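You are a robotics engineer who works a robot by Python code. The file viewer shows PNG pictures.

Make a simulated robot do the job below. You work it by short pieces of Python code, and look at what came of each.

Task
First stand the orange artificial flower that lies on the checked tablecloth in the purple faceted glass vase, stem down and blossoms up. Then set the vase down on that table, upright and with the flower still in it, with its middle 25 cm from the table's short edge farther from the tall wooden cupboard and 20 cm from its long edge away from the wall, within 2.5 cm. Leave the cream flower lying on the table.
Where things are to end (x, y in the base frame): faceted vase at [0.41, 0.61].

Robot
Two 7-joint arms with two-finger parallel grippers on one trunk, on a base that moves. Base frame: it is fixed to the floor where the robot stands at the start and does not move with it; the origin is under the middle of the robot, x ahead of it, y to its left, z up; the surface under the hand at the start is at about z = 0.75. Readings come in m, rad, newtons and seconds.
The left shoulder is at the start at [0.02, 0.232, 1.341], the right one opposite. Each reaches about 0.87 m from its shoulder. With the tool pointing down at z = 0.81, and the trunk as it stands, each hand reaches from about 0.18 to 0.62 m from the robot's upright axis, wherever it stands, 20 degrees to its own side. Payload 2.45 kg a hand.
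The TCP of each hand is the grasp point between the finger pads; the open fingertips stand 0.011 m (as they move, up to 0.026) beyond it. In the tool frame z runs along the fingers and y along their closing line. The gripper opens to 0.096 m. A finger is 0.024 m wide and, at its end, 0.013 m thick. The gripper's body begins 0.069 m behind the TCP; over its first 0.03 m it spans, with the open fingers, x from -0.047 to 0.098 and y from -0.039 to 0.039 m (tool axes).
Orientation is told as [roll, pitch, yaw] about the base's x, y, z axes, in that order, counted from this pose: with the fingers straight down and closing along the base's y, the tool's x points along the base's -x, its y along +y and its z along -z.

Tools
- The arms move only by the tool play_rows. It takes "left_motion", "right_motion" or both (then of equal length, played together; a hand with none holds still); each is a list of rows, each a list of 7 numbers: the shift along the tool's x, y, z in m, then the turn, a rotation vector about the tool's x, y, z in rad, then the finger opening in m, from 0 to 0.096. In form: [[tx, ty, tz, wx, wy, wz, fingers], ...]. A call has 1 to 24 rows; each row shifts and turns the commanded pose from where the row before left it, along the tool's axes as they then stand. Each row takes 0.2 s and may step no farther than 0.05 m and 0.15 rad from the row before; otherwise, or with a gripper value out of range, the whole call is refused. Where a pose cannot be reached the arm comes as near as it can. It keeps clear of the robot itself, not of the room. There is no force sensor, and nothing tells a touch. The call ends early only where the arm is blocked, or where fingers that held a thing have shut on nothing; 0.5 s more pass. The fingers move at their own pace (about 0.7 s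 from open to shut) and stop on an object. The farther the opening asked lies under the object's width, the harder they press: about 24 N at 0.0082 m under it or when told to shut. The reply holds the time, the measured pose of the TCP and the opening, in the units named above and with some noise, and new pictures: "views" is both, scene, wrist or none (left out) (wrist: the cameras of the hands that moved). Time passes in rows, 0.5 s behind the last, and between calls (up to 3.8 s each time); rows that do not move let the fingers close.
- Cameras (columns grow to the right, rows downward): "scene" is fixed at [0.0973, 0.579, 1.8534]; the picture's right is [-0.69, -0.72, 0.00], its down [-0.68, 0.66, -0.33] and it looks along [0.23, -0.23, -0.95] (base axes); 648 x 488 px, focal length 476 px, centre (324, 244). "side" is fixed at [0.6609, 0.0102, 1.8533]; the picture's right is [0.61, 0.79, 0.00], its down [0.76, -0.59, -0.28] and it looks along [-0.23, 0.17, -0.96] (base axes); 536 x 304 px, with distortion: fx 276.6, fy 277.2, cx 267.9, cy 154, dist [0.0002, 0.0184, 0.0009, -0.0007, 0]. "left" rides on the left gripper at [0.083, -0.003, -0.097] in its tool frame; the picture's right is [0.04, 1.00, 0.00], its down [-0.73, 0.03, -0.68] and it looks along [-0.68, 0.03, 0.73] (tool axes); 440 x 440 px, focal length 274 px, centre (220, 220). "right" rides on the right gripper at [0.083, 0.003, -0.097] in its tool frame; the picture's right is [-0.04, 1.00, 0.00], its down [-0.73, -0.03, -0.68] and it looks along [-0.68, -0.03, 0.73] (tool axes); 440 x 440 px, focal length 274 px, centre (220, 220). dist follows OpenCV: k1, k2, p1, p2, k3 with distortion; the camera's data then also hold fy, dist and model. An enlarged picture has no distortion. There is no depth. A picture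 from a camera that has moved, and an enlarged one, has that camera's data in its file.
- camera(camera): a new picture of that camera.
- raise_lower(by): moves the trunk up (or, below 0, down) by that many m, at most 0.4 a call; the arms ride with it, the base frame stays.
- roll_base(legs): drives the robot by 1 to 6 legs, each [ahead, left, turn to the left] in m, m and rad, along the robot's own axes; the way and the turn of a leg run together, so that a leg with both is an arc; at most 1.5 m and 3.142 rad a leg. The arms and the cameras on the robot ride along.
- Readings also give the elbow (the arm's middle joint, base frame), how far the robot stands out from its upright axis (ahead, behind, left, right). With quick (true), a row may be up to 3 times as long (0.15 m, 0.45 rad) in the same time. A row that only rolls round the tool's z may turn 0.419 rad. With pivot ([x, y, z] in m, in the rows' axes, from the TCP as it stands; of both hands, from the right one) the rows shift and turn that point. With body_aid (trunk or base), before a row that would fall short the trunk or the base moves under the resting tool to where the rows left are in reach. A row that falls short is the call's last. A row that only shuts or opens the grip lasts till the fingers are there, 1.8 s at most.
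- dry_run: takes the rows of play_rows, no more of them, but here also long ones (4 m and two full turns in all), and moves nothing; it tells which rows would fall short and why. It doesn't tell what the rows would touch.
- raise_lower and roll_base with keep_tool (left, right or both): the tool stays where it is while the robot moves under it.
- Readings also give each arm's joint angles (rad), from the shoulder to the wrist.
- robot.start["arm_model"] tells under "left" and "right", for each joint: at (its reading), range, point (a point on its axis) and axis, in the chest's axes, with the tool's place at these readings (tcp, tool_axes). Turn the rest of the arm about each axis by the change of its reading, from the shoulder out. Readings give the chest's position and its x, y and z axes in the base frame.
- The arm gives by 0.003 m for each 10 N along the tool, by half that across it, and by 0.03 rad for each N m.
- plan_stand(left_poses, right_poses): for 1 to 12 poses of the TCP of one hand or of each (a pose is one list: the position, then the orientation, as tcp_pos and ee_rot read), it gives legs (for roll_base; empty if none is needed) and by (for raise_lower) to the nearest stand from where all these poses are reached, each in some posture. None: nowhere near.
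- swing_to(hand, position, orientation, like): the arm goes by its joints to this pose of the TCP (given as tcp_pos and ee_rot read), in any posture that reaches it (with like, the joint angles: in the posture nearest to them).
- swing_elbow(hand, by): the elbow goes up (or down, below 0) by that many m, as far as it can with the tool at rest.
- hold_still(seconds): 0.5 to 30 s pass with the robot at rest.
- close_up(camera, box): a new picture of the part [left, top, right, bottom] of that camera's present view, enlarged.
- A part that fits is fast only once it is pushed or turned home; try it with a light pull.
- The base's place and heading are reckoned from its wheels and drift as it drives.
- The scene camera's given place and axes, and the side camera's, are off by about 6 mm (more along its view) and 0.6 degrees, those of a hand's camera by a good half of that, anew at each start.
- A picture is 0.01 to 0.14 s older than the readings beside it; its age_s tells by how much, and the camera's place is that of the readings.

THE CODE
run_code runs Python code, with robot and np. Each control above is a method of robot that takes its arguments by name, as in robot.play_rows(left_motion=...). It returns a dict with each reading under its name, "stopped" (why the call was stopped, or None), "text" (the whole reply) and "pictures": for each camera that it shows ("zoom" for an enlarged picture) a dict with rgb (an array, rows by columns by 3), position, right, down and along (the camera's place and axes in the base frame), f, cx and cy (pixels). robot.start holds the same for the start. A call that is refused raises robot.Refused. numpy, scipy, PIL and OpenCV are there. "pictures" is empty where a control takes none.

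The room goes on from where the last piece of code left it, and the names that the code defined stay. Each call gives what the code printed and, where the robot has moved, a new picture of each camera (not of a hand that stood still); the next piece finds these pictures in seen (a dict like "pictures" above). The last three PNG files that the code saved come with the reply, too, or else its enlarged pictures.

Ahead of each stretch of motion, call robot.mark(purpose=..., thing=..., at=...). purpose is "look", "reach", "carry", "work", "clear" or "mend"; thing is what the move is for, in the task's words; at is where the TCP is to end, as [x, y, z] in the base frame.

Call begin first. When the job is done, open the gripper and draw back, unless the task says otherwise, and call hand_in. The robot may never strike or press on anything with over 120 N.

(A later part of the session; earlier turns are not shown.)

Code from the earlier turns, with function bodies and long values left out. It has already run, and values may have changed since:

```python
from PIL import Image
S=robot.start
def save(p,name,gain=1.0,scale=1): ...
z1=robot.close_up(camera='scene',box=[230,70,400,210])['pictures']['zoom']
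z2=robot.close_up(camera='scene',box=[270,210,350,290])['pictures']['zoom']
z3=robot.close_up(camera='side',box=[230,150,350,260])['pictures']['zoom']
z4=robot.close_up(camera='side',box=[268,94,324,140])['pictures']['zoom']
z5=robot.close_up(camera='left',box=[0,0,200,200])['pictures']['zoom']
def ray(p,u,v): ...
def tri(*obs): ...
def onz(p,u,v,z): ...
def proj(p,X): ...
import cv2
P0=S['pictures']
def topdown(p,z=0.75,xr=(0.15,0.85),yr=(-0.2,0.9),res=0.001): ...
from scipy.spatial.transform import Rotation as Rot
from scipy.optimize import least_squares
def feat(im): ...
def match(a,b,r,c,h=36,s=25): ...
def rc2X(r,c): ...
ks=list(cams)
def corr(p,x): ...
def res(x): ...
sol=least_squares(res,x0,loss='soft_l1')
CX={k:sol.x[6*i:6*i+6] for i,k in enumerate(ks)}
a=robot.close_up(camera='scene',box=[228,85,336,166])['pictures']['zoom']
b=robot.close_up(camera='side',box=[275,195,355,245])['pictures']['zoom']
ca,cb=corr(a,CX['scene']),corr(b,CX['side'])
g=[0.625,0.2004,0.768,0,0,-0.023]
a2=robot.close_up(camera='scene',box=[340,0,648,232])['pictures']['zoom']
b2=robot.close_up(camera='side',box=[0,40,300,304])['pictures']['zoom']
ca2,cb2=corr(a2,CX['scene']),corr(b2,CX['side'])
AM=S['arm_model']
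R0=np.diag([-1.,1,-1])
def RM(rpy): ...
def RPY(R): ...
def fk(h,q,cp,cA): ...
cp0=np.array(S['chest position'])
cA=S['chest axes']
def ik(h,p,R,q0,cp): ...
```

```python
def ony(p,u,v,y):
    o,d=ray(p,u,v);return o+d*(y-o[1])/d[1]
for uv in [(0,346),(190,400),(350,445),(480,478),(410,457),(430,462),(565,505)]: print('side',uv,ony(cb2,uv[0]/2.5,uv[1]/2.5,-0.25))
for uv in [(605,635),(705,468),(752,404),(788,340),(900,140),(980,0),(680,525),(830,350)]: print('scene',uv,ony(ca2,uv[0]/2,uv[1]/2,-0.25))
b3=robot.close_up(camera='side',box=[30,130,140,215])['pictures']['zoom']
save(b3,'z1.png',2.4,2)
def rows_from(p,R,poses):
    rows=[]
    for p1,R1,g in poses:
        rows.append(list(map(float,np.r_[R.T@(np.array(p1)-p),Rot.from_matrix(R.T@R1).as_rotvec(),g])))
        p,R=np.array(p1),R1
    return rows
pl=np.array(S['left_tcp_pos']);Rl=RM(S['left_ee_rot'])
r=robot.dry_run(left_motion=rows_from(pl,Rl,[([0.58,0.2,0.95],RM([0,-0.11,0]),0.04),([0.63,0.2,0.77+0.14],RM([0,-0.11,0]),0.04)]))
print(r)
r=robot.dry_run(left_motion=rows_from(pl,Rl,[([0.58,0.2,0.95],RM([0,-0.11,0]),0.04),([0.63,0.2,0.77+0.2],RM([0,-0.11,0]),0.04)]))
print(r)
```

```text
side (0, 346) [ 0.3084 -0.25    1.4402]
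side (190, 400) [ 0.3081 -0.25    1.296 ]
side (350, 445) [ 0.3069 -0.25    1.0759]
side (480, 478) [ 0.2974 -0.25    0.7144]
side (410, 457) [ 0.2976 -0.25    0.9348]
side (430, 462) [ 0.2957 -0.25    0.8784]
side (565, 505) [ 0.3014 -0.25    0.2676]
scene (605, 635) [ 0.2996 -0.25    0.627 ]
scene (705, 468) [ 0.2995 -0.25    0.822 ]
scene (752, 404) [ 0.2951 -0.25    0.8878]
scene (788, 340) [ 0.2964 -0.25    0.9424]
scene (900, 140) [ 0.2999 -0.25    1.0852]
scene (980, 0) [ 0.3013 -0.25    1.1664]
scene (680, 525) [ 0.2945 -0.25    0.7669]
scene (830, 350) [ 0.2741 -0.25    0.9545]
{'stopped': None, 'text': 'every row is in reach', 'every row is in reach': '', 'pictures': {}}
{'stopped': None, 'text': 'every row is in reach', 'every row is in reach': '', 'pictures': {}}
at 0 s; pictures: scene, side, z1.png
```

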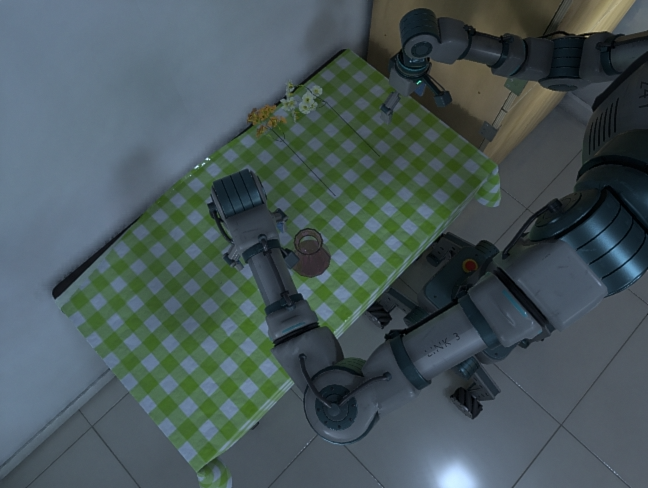

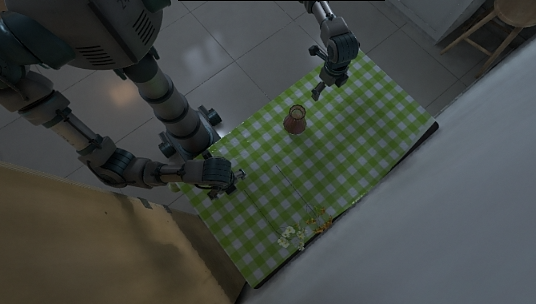

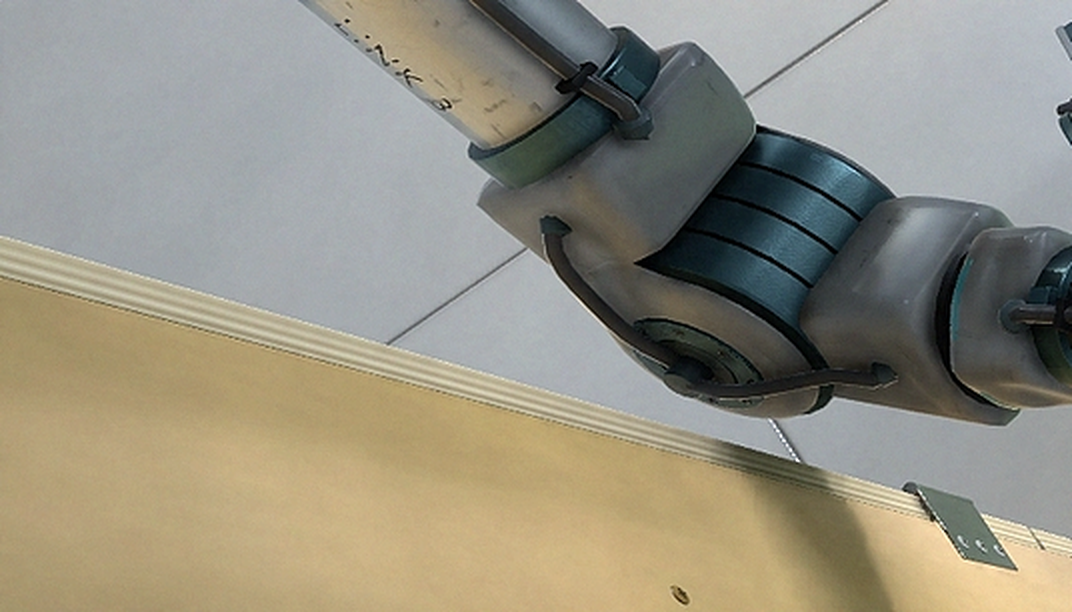

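```python
def seq(yaw,yaw2):
    return [([0.56,0.22,0.90],RM([0,-0.11,0]),0.04),([0.63,0.2,0.77],RM([0,-0.11,-0.023]),0.04),([0.60,0.2,0.87],RM([0,-0.2,-0.023]),0.0),
     ([0.5,0.27,1.05],RM([0,-0.9,yaw/2]),0),([0.371,0.37,1.10],RM([0,-1.57,yaw]),0),([0.38,0.36,0.93],RM([0,-1.4,yaw]),0),
     ([0.371,0.37,0.875],RM([0,-1.25,yaw]),0.09),([0.39,0.49,0.91],RM([0,-1.25,(yaw+yaw2)/2]),0.04),([0.41,0.61,0.875],RM([0,-1.25,yaw2]),0.04),
     (np.array([0.41,0.61,0.875])-0.1*RM([0,-1.25,yaw2])[:,2],RM([0,-1.25,yaw2]),0.09)]
from scipy.spatial.transform import Slerp
for sh in (0,0.06):
  for yaw in (-0.5,-0.8,-1.05):
    off=np.array([0,-sh,0.14])
    r=robot.dry_run(left_motion=rows_from(pl,Rl,[(np.array(p)+off,R,g) for p,R,g in seq(yaw,yaw+0.3)]))
    print(sh,yaw,r['text'])
q=np.array(S['left_joint angles']);p,R=pl,Rl;off=np.array([0,-0.06,0.14])
for p1,R1,g in seq(-0.8,-0.5):
    p1=np.array(p1)+off;sl=Slerp([0,1],Rot.from_matrix([R,R1]))
    for t in np.linspace(0.2,1,5): q,e,er,el=ik('left',p+(p1-p)*t,sl(t).as_matrix(),q,cp0)
    print(q,round(e,4),round(er,3),el-off);p,R=p1,R1
```

```text
0 -0.5 every row is in reach
0 -0.8 every row is in reach
0 -1.05 every row is in reach
0.06 -0.5 left hand would fall short: row 5, 6 (row 5: joint 4 at its end (1 is at the shoulder); short by 0.096 m and 0.384 rad; another posture of the arm reaches the last pose; with body_aid the robot looks for a place from which the rows are in reach)
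0.06 -0.8 every row is in reach
0.06 -1.05 every row is in reach
[ 0.8887  0.3586 -0.7366  1.4648  0.7527 -1.8531  0.6594] 0.0 0.0 [0.2881 0.3938 1.0105]
[ 0.9622  0.1201 -0.8233  0.7508  0.6634 -1.3991  0.4048] 0.0 0.0 [0.3124 0.3115 1.0207]
[ 0.909   0.2901 -0.7861  1.3013  0.6682 -1.6686  0.5969] 0.0 0.0 [0.2963 0.37   1.0112]
[ 0.5761  0.8407 -0.4266  2.2689  0.7923 -1.3474  0.4779] 0.0 0.0 [0.1719 0.5398 1.0156]
[-0.3045  0.583   0.64    2.3112  1.8858 -0.9709 -0.774 ] 0.0 0.0 [-0.0408  0.4966  0.9296]
[-0.3881  0.4484  0.4302  2.0847  1.7579 -1.0059 -1.1428] 0.0 0.0 [-0.0706  0.4527  0.9091]
[-0.4256  0.4793  0.3913  2.0238  1.6623 -1.0099 -1.1605] 0.0 0.0 [-0.0791  0.461   0.9166]
[-0.3857  0.589   0.5943  1.8606  1.782  -1.0685 -1.1395] 0.0 0.0 [-0.0616  0.4973  0.9356]
[-0.2408  0.6587  0.6355  1.454   1.8483 -1.1222 -1.3281] 0.0 0.0 [-0.0195  0.5168  0.942 ]
[-0.4275  0.668   0.8808  1.4798  1.9522 -1.2792 -1.3552] 0.0 0.0 [-0.0692  0.5235  0.9608]
at 0 s; pictures: scene, side
```

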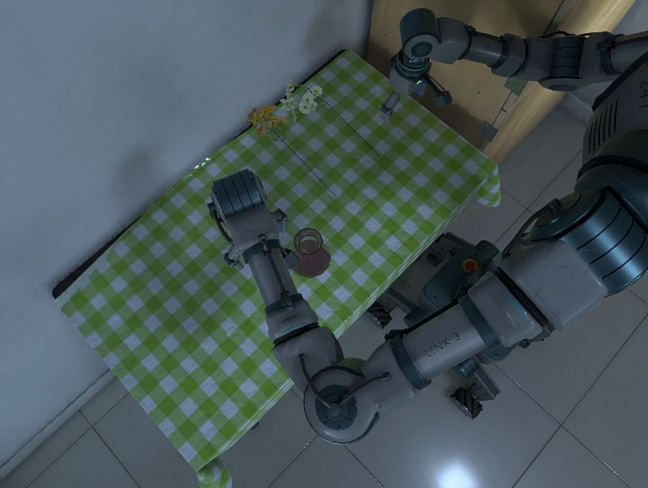

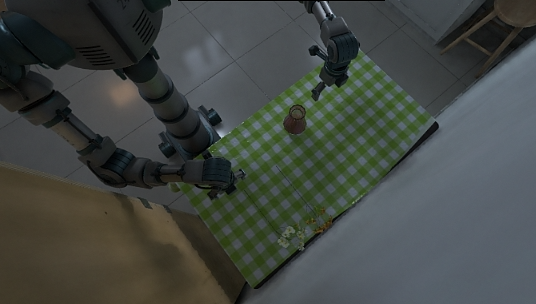

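```python
from scipy.interpolate import PchipInterpolator, CubicSpline
last=None
def show(r):
    global last;last=r
    print('stopped',r['stopped'])
    for k in('time_s','left_tcp_pos','left_ee_rot','left_opening','left_elbow','left_joint angles','right_tcp_pos','right_elbow','robot x, y, heading','chest position'):
        if k in r: print(' ',k,r[k])
def cur(): return np.array(last['left_tcp_pos']),RM(last['left_ee_rot'])
def ease(n):
    t=np.arange(1,n+1)/n
    return 0.3*t+0.7*(0.5-0.5*np.cos(np.pi*t))
def line(p0,Ra,p1,Rb,g0,g1,n):
    sl=Slerp([0,1],Rot.from_matrix([Ra,Rb]))
    return [(p0+(np.array(p1)-p0)*s,sl(min(s,1)).as_matrix(),g0+(g1-g0)*min(s,1)) for s in ease(n)]
robot.mark(purpose='reach',thing='orange artificial flower',at=[0.632,0.2,0.772])
show(robot.roll_base(legs=[[0,0.05,0]]))
p,R=cur()
Rg=RM([0,-0.11,-0.023])
show(robot.play_rows(left_motion=rows_from(p,R,line(p,R,[0.622,0.2,0.975],Rg,0.096,0.04,11)),views='wrist'))
w1=last['pictures']['left'];r1=last
```

```text
stopped stopped in leg 1: the robot was blocked (the scanner: something stands in the base's way); the commanded pose is now the measured one
  time_s 3.3
  left_tcp_pos [0.4007, 0.5029, 1.0142]
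  left_ee_rot [-0.002, 0.002, 0.0]
  left_opening 0.0963
  left_elbow [0.0929, 0.5832, 1.2059]
  left_joint angles [0.283, 1.138, -0.3, 1.817, 1.168, -1.676, 0.349]
  right_tcp_pos [0.4528, 0.0418, 0.9489]
  right_elbow [0.2376, -0.182, 1.0749]
  robot x, y, heading [-0.0003, 0.0435, -0.0]
  chest position [0.0051, 0.0443, 1.3387]
stopped None
  time_s 7.1
  left_tcp_pos [0.6199, 0.1993, 0.9778]
  left_ee_rot [0.0, -0.108, -0.022]
  left_opening 0.0389
  left_elbow [0.3034, 0.3325, 1.1571]
  left_joint angles [0.937, 0.237, -0.757, 1.082, 0.672, -1.632, 0.478]
  right_tcp_pos [0.4527, 0.0416, 0.9489]
  right_elbow [0.2375, -0.1813, 1.0727]
  robot x, y, heading [-0.0003, 0.0434, -0.0]
  chest position [0.0047, 0.0426, 1.3404]
at 7 s; pictures: scene, right, left, side
```

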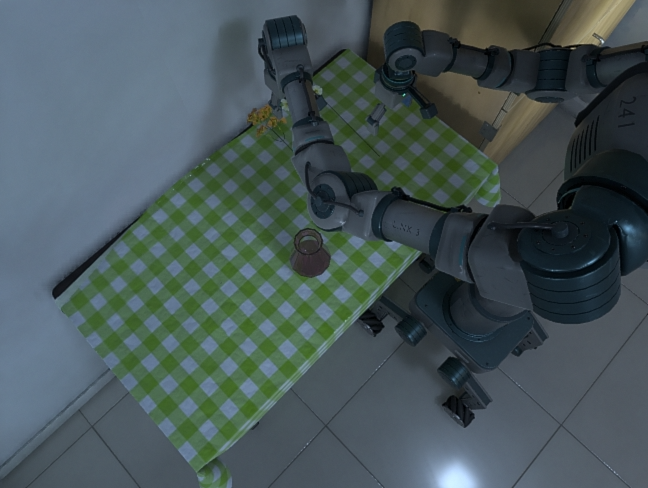

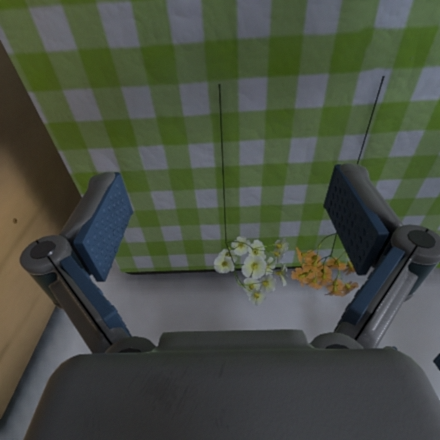

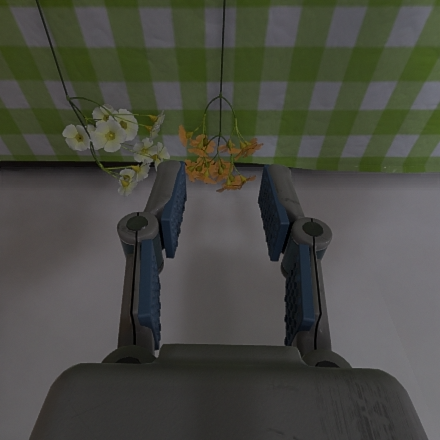

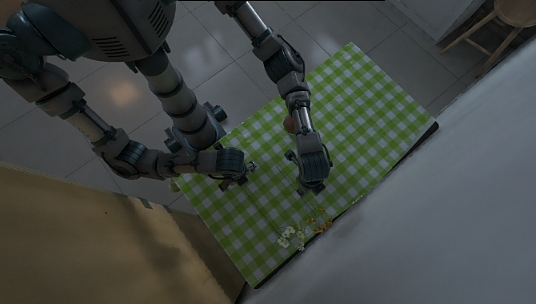

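```python
A=cv2.cvtColor(P0['scene']['rgb'],cv2.COLOR_RGB2GRAY)[260:400,80:220].astype(np.float32);B=cv2.cvtColor(seen['scene']['rgb'],cv2.COLOR_RGB2GRAY)[260:400,80:220].astype(np.float32)
sh=cv2.phaseCorrelate(A,B);print('table shift px',sh)
w1z=robot.close_up(camera='left',box=[165,60,275,170])['pictures']['zoom']
if np.hypot(*sh[0])<0.5:
    show(robot.raise_lower(by=-0.14))
    r2=last
    w2=robot.camera(camera='left')['pictures']['left']
    w2z=robot.close_up(camera='left',box=[165,130,275,240])['pictures']['zoom']
    save(w1z,'z1.png',2,2);save(w2z,'z2.png',2,2)
```

```text
table shift px ((0.0213795820099989, -0.00944837615401184), 0.9841884247682713)
stopped None
  time_s 9.4
  left_tcp_pos [0.6198, 0.1984, 0.8389]
  left_ee_rot [-0.001, -0.11, -0.024]
  left_opening 0.0389
  left_elbow [0.3016, 0.3123, 0.9936]
  left_joint angles [0.881, 0.154, -0.539, 1.117, 0.466, -1.714, 0.38]
  right_tcp_pos [0.4513, 0.0433, 0.8103]
  right_elbow [0.2177, -0.1547, 0.918]
  robot x, y, heading [-0.0002, 0.0434, -0.0]
  chest position [0.0114, 0.0427, 1.2]
at 9 s; pictures: scene, right, left, side, z1.png, z2.png
```

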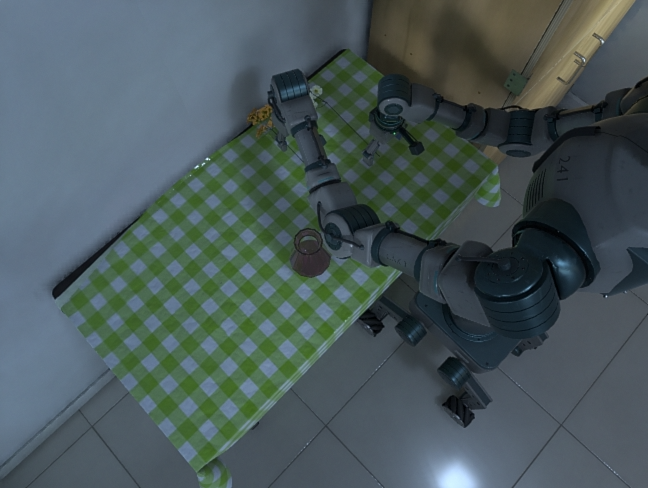

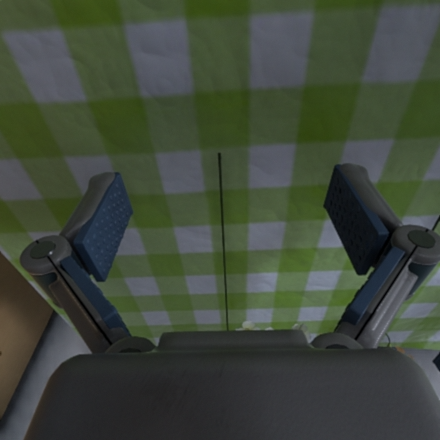

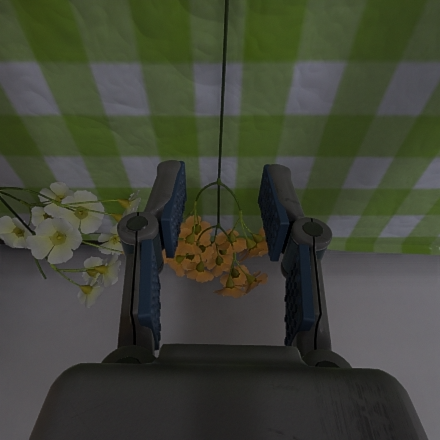

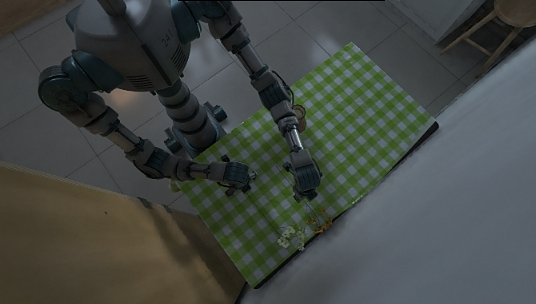

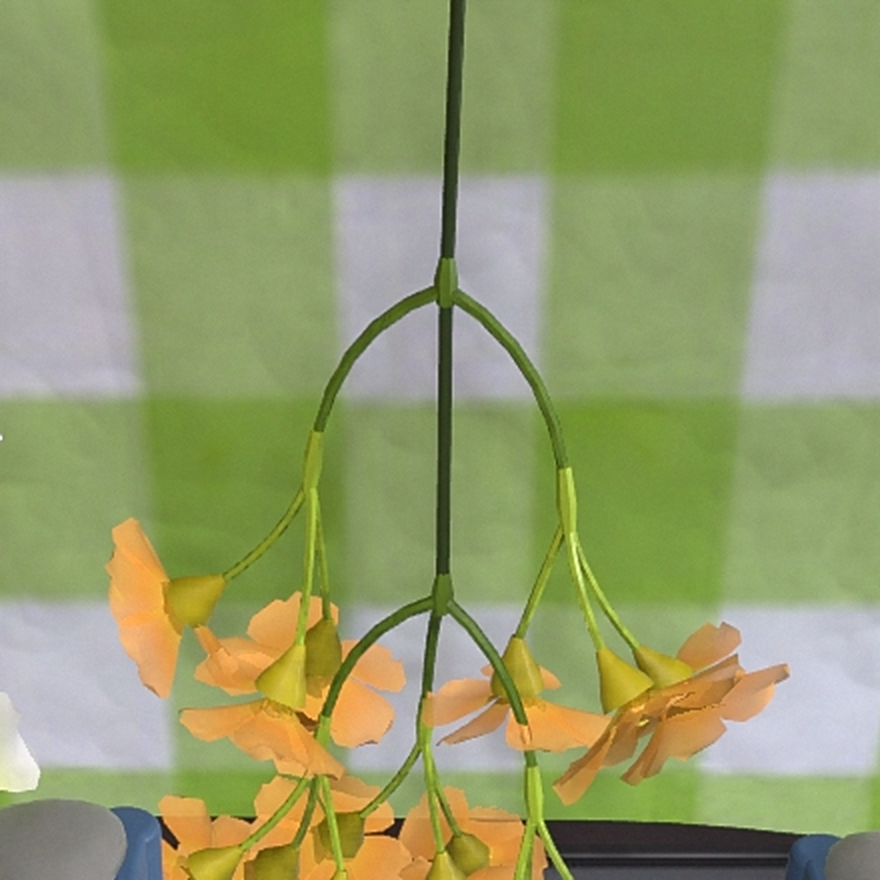

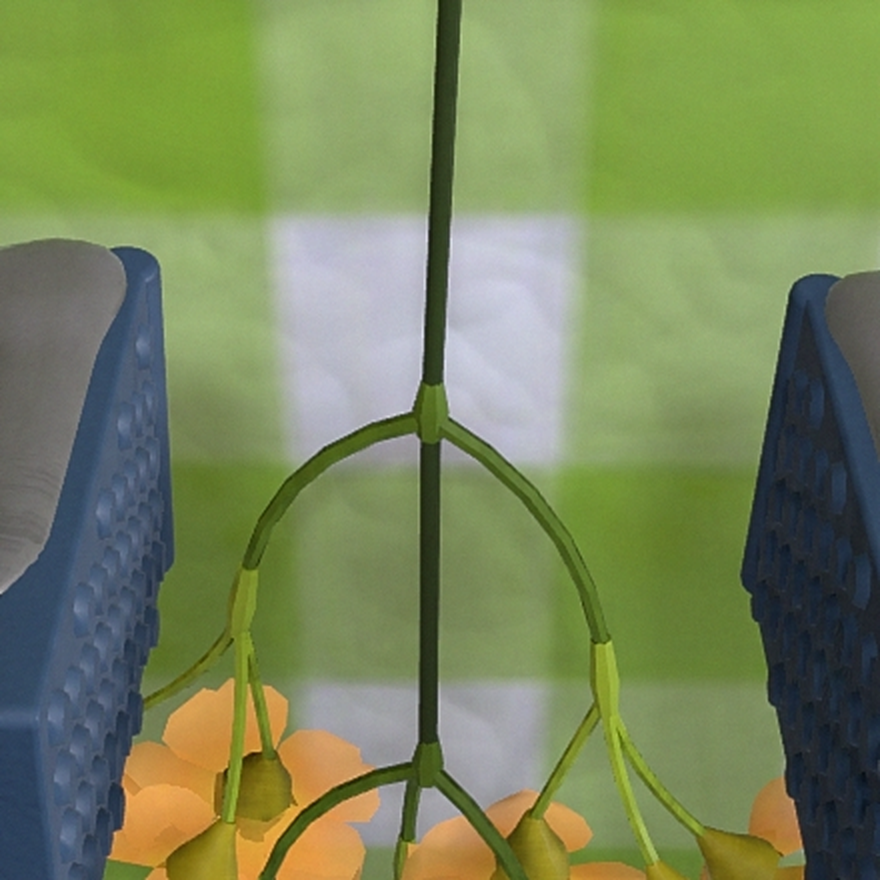

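```python
print(tri((w1z,446/2,293/2),(w2z,430/2,422/2)),tri((w1z,443/2,602/2),(w2z,428/2,772/2)))
# joint fit: left mount (tool frame), fixed cameras, finger symmetry
def corrT(p,R,x): return corr(p,np.r_[R@x[:3],R@x[3:]])
Ra,Rb=RM(r1['left_ee_rot']),RM(r2['left_ee_rot']);pb=np.array(r2['left_tcp_pos'])
def res2(x):
    r=list(res(x[:25]))
    xl=np.r_[R0.T@x[12:15],R0.T@x[15:18]];dr=np.r_[x[25:27],0]
    A=corrT(w1z,Ra,xl);B=corrT(w2z,Rb,xl)
    s,sd=corr(a,x[0:6]),corr(b,x[6:12])
    for us,ud,u1,u2 in [((333,338.5),(219,58),(223,146.5),(215,211)),((266,271),(265,111.5),(221.5,301),(214,386))]:
        X=tri((s,*us),(sd,*ud))[0]+dr
        for c,u in((A,u1),(B,u2)):
            o,d=ray(c,*u);r+=list(np.cross(X-o,d)/0.001)
    for uL,uR in [((155,255),(795,285)),((172,565),(743,588))]:
        Q=[]
        for u,y in((uL,-0.0195),(uR,0.0195)):
            o,d=ray(B,u[0]/2,u[1]/2);o=Rb.T@(o-pb);d=Rb.T@d;Q.append(o+d*(y-o[1])/d[1])
        r+=list((Q[0]-Q[1])[[0,2]]/0.003)
    r+=list(dr[:2]/0.002)
    return np.array(r)
s2=least_squares(res2,np.r_[sol.x,0,0],loss='soft_l1')
print(s2.x[:24].reshape(4,6),s2.x[24:])
CX={k:s2.x[6*i:6*i+6] for i,k in enumerate(ks)};XL=np.r_[R0.T@s2.x[12:15],R0.T@s2.x[15:18]];DR=np.r_[s2.x[25:27],0]
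for k in('scene','side'): CX[k]=CX[k]+np.r_[DR,0,0,0]
c1,c2=corr(z1,CX['scene']),corr(z2,CX['scene']);c3,c4=corr(z3,CX['side']),corr(z4,CX['side'])
E=tri((c1,395,438),(c3,229.5,44))[0]
B1=tri((corrT(w1z,Ra,XL),223,146.5),(corrT(w2z,Rb,XL),215,211))[0]
print('end',E,'branch',B1,tri((corr(a,CX['scene']),333,338.5),(corr(b,CX['side']),219,58)))
print('rim',tri((c2,314,192),(c4,276.5,121.5)),'neck',tri((c2,317,214),(c4,274,134)))
```

```text
(array([0.6629, 0.1993, 0.7718]), [np.float64(0.0012), np.float64(0.0012)]) (array([0.7048, 0.1997, 0.7795]), [np.float64(0.0012), np.float64(0.0012)])
[[ 0.0013 -0.0066 -0.0028  0.0019 -0.0102  0.0016]
 [-0.0021 -0.0007  0.0014 -0.0046  0.0031 -0.0021]
 [-0.0019 -0.0018 -0.0005 -0.0038  0.0037  0.0015]
 [ 0.0022 -0.0037  0.0011  0.0026 -0.0034 -0.001 ]] [0.7516 0.0024 0.0005]
end [0.4601 0.2017 0.7531] branch [0.6593 0.1968 0.7718] (array([0.6579, 0.1969, 0.7741]), [np.float64(0.0), np.float64(0.0)])
rim (array([0.3742, 0.3672, 0.9019]), [np.float64(0.0004), np.float64(0.0004)]) neck (array([0.3733, 0.3681, 0.8825]), [np.float64(0.0), np.float64(0.0)])
at 9 s; pictures: none, as the robot has not moved
```

```python
E=np.array([0.460,0.2017,0.753]);B1=np.array([0.659,0.1968,0.773]);u=(B1-E)/np.linalg.norm(B1-E)
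G=E+0.176*u
Rg=RM([0,-np.arcsin(u[2]),np.arctan2(u[1],u[0])])
pg=G-0.014*Rg[:,2];print(pg,RPY(Rg))
robot.mark(purpose='reach',thing='orange artificial flower',at=pg.tolist())
p,R=cur()
poses=line(p,R,pg,Rg,0.04,0.022,5)+[(pg,Rg,0.0)]
show(robot.play_rows(left_motion=rows_from(p,R,poses)))
w3=robot.close_up(camera='left',box=[130,90,310,270])['pictures']['zoom'];save(w3,'z1.png',2,2)
```

```text
[0.6337 0.1974 0.7845] [ 0.     -0.1001 -0.0246]
stopped None
  time_s 11.2
  left_tcp_pos [0.6355, 0.1981, 0.7826]
  left_ee_rot [-0.003, -0.098, -0.024]
  left_opening 0.0017
  left_elbow [0.3059, 0.2899, 0.9995]
  left_joint angles [0.902, 0.099, -0.553, 0.876, 0.445, -1.536, 0.321]
  right_tcp_pos [0.4525, 0.0429, 0.8091]
  right_elbow [0.2177, -0.1547, 0.918]
  robot x, y, heading [-0.0003, 0.0434, -0.0]
  chest position [0.0118, 0.0427, 1.1999]
at 11 s; pictures: scene, left, side, z1.png
```

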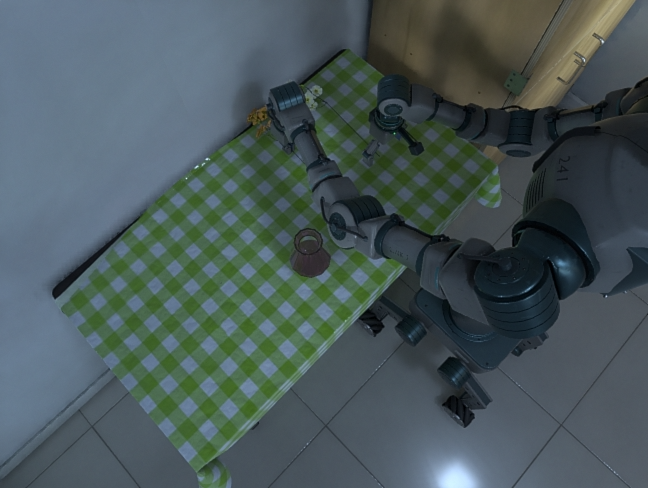

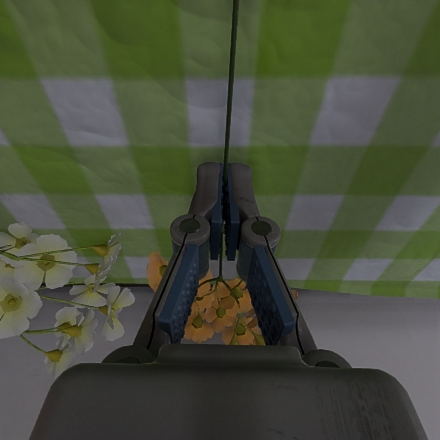

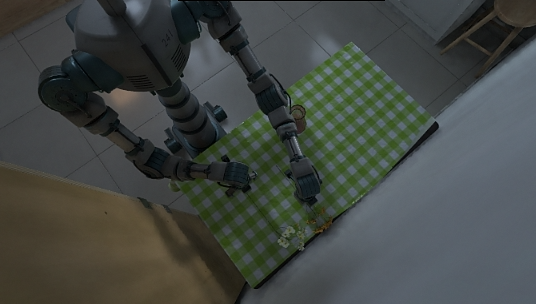

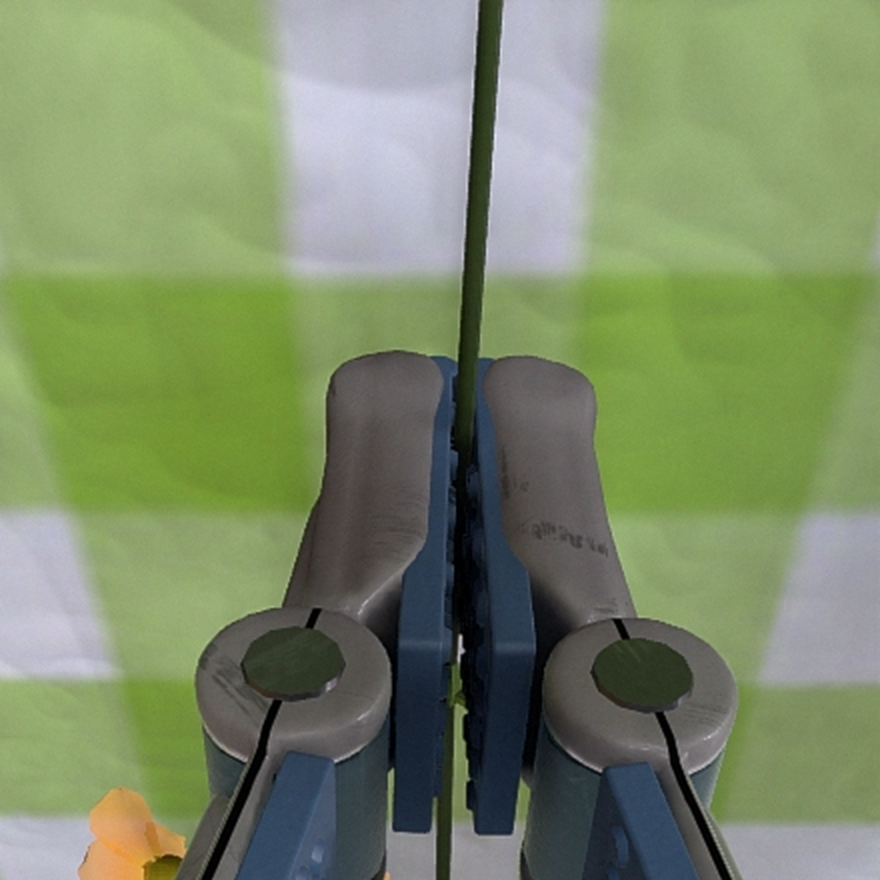

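```python
V=np.array([0.373,0.368,0.901])
for uv in [(556,138),(612,151),(652,190),(666,244),(441,245),(458,186),(501,149)]:
    X=onz(c4,uv[0]/2,uv[1]/2,0.901)-onz(c4,276.5,122.5,0.901);print(np.degrees(np.arctan2(X[1],X[0]))%30,np.linalg.norm(X))
p,R=cur();Et=R.T@(E-p);Bt=R.T@(B1-p);Et[1]=0;print(Et,Bt)
YAW=-0.94
Rv=RM([0,-np.pi/2,YAW]);pv=V+[0,0,0.035]-Rv@Et
ts=[0,0.2,0.45,0.72,1]
Pw=np.array([p,p+[-0.02,0.005,0.08],[0.565,0.24,0.99],[0.47,0.31,1.095],pv])
Aw=np.array([RPY(R),[0,-0.16,-0.03],[0,-0.6,-0.22],[0,-1.18,-0.62],[0,-np.pi/2,YAW]])
fp,fa=PchipInterpolator(ts,Pw),PchipInterpolator(ts,Aw)
poses=[(fp(s),RM(fa(s)),0.0) for s in ease(22)]
rows=rows_from(p,R,poses)
for (pp,RR,g),rw in zip(poses,rows): print(pp,'end',pp+RR@Et,'top',pp+RR@[-0.135,0,0.012],round(np.linalg.norm(rw[:3]),3),round(np.linalg.norm(rw[3:6]),3))
print(robot.dry_run(left_motion=rows)['text'])
```

```text
18.914294654329666 0.03329233204758381
20.908627286975587 0.034052660963126515
22.797732317842005 0.033191164355432755
22.520163284306328 0.03185805388213738
21.966446518070995 0.03157515673506297
17.306622459478035 0.03210814913162008
17.055710556728627 0.03290711498829298
[0.1776 0.     0.0123] [-0.0225 -0.0007  0.0119]
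[0.6345 0.1981 0.7887] end [0.459  0.2023 0.759 ] top [0.77   0.1949 0.7901] 0.006 0.001
[0.6328 0.1984 0.7976] end [0.4574 0.2026 0.7674] top [0.7682 0.1951 0.7993] 0.009 0.003
[0.6301 0.1989 0.8094] end [0.4549 0.2032 0.7781] top [0.7656 0.1955 0.812 ] 0.012 0.007
[0.6264 0.1998 0.8243] end [0.4516 0.2044 0.7909] top [0.7618 0.1963 0.8285] 0.015 0.012
[0.6214 0.2013 0.8424] end [0.4472 0.2061 0.8059] top [0.7567 0.1975 0.849 ] 0.019 0.018
[0.6152 0.2032 0.8638] end [0.4419 0.2084 0.8231] top [0.7503 0.1991 0.8736] 0.022 0.024
[0.607  0.2074 0.8898] end [0.4363 0.2154 0.8399] top [0.7413 0.2012 0.9069] 0.028 0.056
[0.5964 0.2152 0.9203] end [0.4318 0.2293 0.8539] top [0.7281 0.2039 0.9505] 0.033 0.106
[0.5834 0.2256 0.9528] end [0.4296 0.2477 0.866 ] top [0.7094 0.2076 0.9995] 0.037 0.139
[0.5684 0.2375 0.9839] end [0.4289 0.2667 0.8773] top [0.6858 0.2129 1.0471] 0.037 0.148
[0.5507 0.2506 1.0133] end [0.4282 0.2858 0.889 ] top [0.6571 0.2201 1.0915] 0.037 0.149
[0.529  0.2669 1.0437] end [0.4283 0.3066 0.9024] top [0.6205 0.2309 1.137 ] 0.041 0.173
[0.5056 0.2844 1.0705] end [0.4283 0.3244 0.9152] top [0.5801 0.2458 1.1769] 0.04 0.176
[0.4825 0.3012 1.0892] end [0.4265 0.3373 0.9241] top [0.5411 0.2634 1.2054] 0.034 0.159
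[0.4614 0.3159 1.0976] end [0.422  0.3459 0.9267] top [0.5073 0.281  1.2203] 0.027 0.127
[0.4418 0.3292 1.1031] end [0.4157 0.352  0.9285] top [0.4771 0.2984 1.2302] 0.024 0.109
[0.4237 0.3412 1.1073] end [0.4082 0.3564 0.9306] top [0.4504 0.315  1.2375] 0.022 0.094
[0.4074 0.3518 1.1102] end [0.4001 0.3598 0.9325] top [0.4274 0.3301 1.2425] 0.02 0.079
[0.3933 0.3608 1.1121] end [0.3919 0.3625 0.9341] top [0.4082 0.3433 1.2456] 0.017 0.063
[0.3816 0.3682 1.1131] end [0.3842 0.3648 0.9351] top [0.3928 0.3541 1.2474] 0.014 0.049
[0.3723 0.3739 1.1135] end [0.3778 0.3666 0.9357] top [0.381  0.3624 1.2483] 0.011 0.036
[0.3658 0.3779 1.1136] end [0.373 0.368 0.936] top [0.3728 0.3682 1.2486] 0.008 0.025
every row is in reach
at 11 s; pictures: scene, side
```

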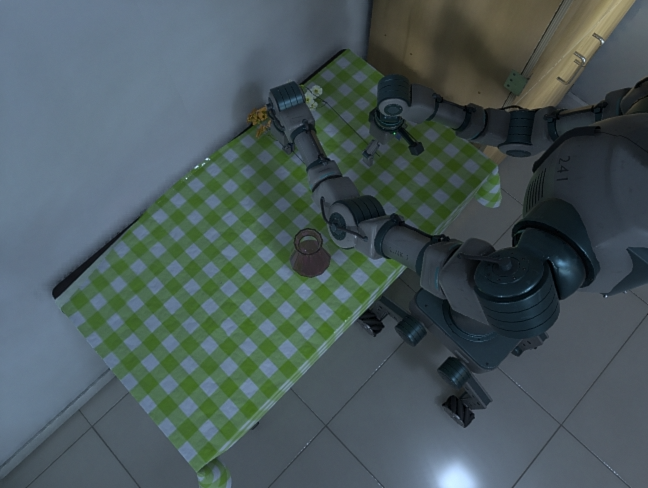

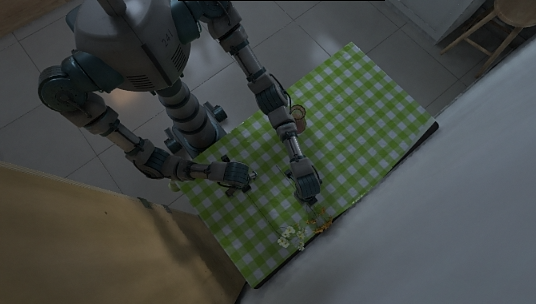

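```python
Aw=np.array([RPY(R),[0,-0.18,-0.035],[0,-0.62,-0.25],[0,-1.15,-0.60],[0,-np.pi/2,YAW]])
fa=PchipInterpolator(ts,Aw)
poses=[(fp(s),RM(fa(s)),0.0) for s in ease(24)]
rows=rows_from(p,R,poses)
mx=max(np.linalg.norm(rw[3:6]) for rw in rows);print(mx)
assert mx<0.15
robot.mark(purpose='carry',thing='orange artificial flower',at=[0.376,0.364,0.94])
show(robot.play_rows(left_motion=rows))
p,R=cur()
def zoom_at(cam,X,w):
    c=P0[cam];uv=proj(corr(c,CX[cam]),X);H,W=c['rgb'].shape[:2];h=w*H/W
    z=robot.close_up(camera=cam,box=[int(uv[0]-w/2),int(uv[1]-h/2),int(uv[0]+w/2),int(uv[1]+h/2)])['pictures']['zoom']
    return corr(z,CX[cam])
def mark_save(c,pts,name,gain=1.7,s=2):
    im=cv2.resize(np.clip(c['rgb']*float(gain),0,255).astype(np.uint8),None,fx=s,fy=s,interpolation=cv2.INTER_CUBIC)
    for X in pts: cv2.circle(im,tuple(int(round(v)) for v in proj(c,X)*s),7,(255,0,0),1)
    Image.fromarray(im).save(name)
ka=zoom_at('scene',V+[0,0,0.08],130);kb=zoom_at('side',V+[0,0,0.08],120)
mark_save(ka,[p+R@Et,p+R@Bt,V],'z1.png');mark_save(kb,[p+R@Et,p+R@Bt,V],'z2.png')
```

```text
0.141524370803414
stopped None
  time_s 16.4
  left_tcp_pos [0.3636, 0.3759, 1.1139]
  left_ee_rot [1.671, -1.569, -2.613]
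  left_opening 0.0017
  left_elbow [0.0234, 0.4465, 0.9008]
  left_joint angles [-0.047, 0.459, 0.763, 2.215, 1.943, -1.381, -0.73]
  right_tcp_pos [0.4525, 0.0431, 0.809]
  right_elbow [0.2177, -0.1547, 0.918]
  robot x, y, heading [-0.0003, 0.0434, -0.0]
  chest position [0.0101, 0.0448, 1.1995]
at 16 s; pictures: scene, left, side, z1.png, z2.png
```

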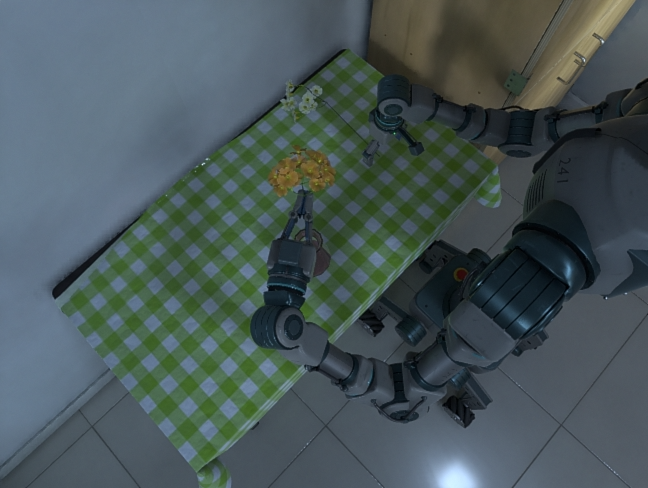

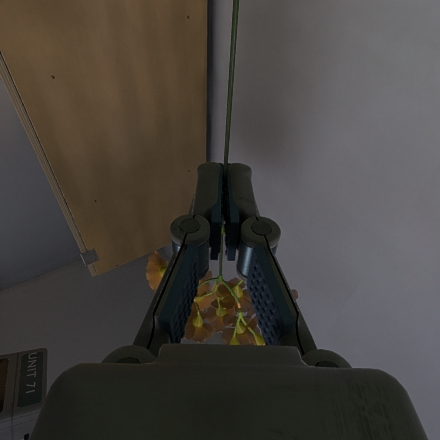

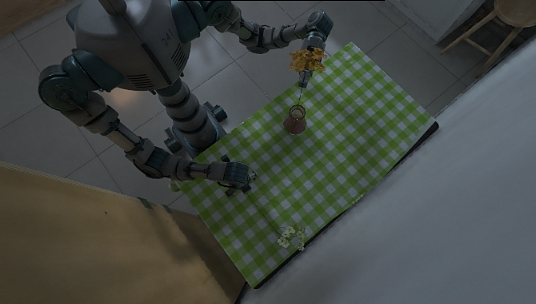

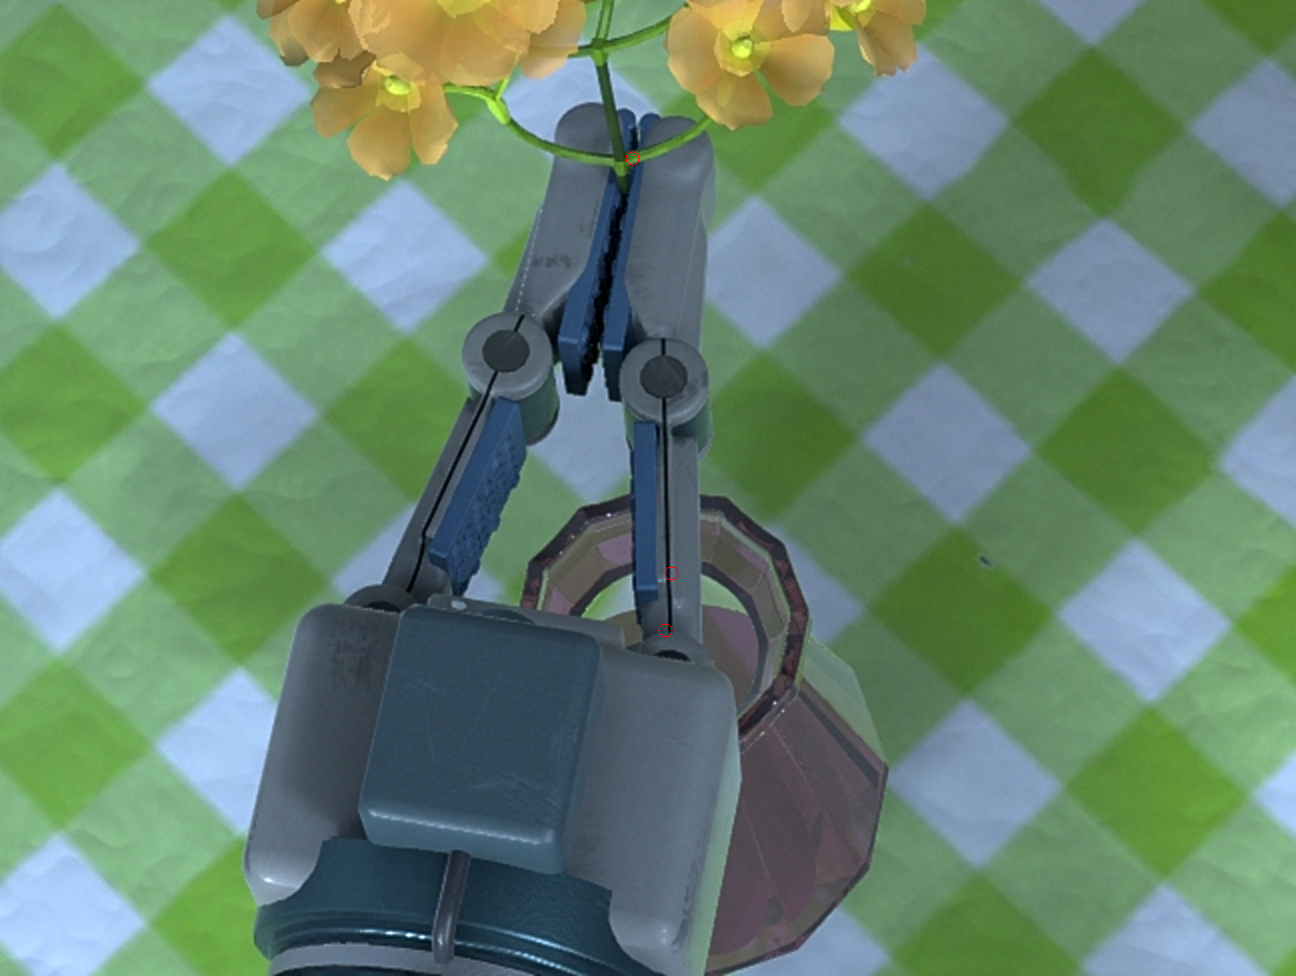

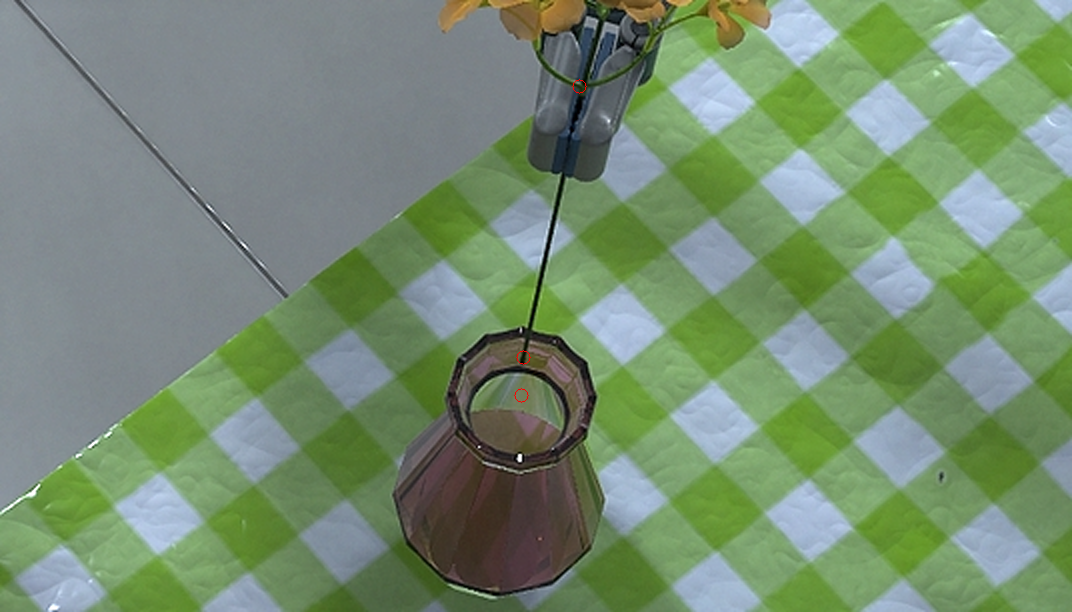

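```python
print(proj(kb,p+R@Et)*2,p+R@Et)
kc=zoom_at('side',V+[0,0,-0.07],80)
def enh(c,box,s):
    im=c['rgb'][box[1]:box[3],box[0]:box[2]].astype(float)
    im=np.clip((im-15)*4.0,0,255).astype(np.uint8)
    return cv2.resize(im,None,fx=s,fy=s,interpolation=cv2.INTER_CUBIC)
Image.fromarray(enh(kc,(160,20,380,290),4)).save('z1.png')
Image.fromarray(enh(z2,(190,90,470,430),3)).save('z2.png')
Image.fromarray(enh(z5,(130,0,420,240),4)).save('z3.png')
c5=corr(z5,CX['left']+np.r_[DR,0,0,0])
for c,uv in [(c2,(320,181)),(c4,(262,130)),(c5,(215,149)),(c5,(372,80)),(c2,(320,241))]:
    print(uv,[ (z,round(float(np.linalg.norm((onz(c,*uv,z)-V)[:2])),4)) for z in (0.752,0.76,0.77,0.785,0.80)])
```

```text
[522.7185 357.1073] [0.3711 0.3661 0.9363]
(320, 181) [(0.752, 0.06), (0.76, 0.0571), (0.77, 0.0535), (0.785, 0.048), (0.8, 0.0426)]
(262, 130) [(0.752, 0.063), (0.76, 0.0592), (0.77, 0.0545), (0.785, 0.0475), (0.8, 0.0405)]
(215, 149) [(0.752, 0.0646), (0.76, 0.0608), (0.77, 0.0561), (0.785, 0.0491), (0.8, 0.042)]
(372, 80) [(0.752, 0.0341), (0.76, 0.0352), (0.77, 0.0368), (0.785, 0.0392), (0.8, 0.0417)]
(320, 241) [(0.752, 0.0346), (0.76, 0.0319), (0.77, 0.0285), (0.785, 0.0234), (0.8, 0.0182)]
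at 16 s; pictures: z1.png, z2.png, z3.png
```

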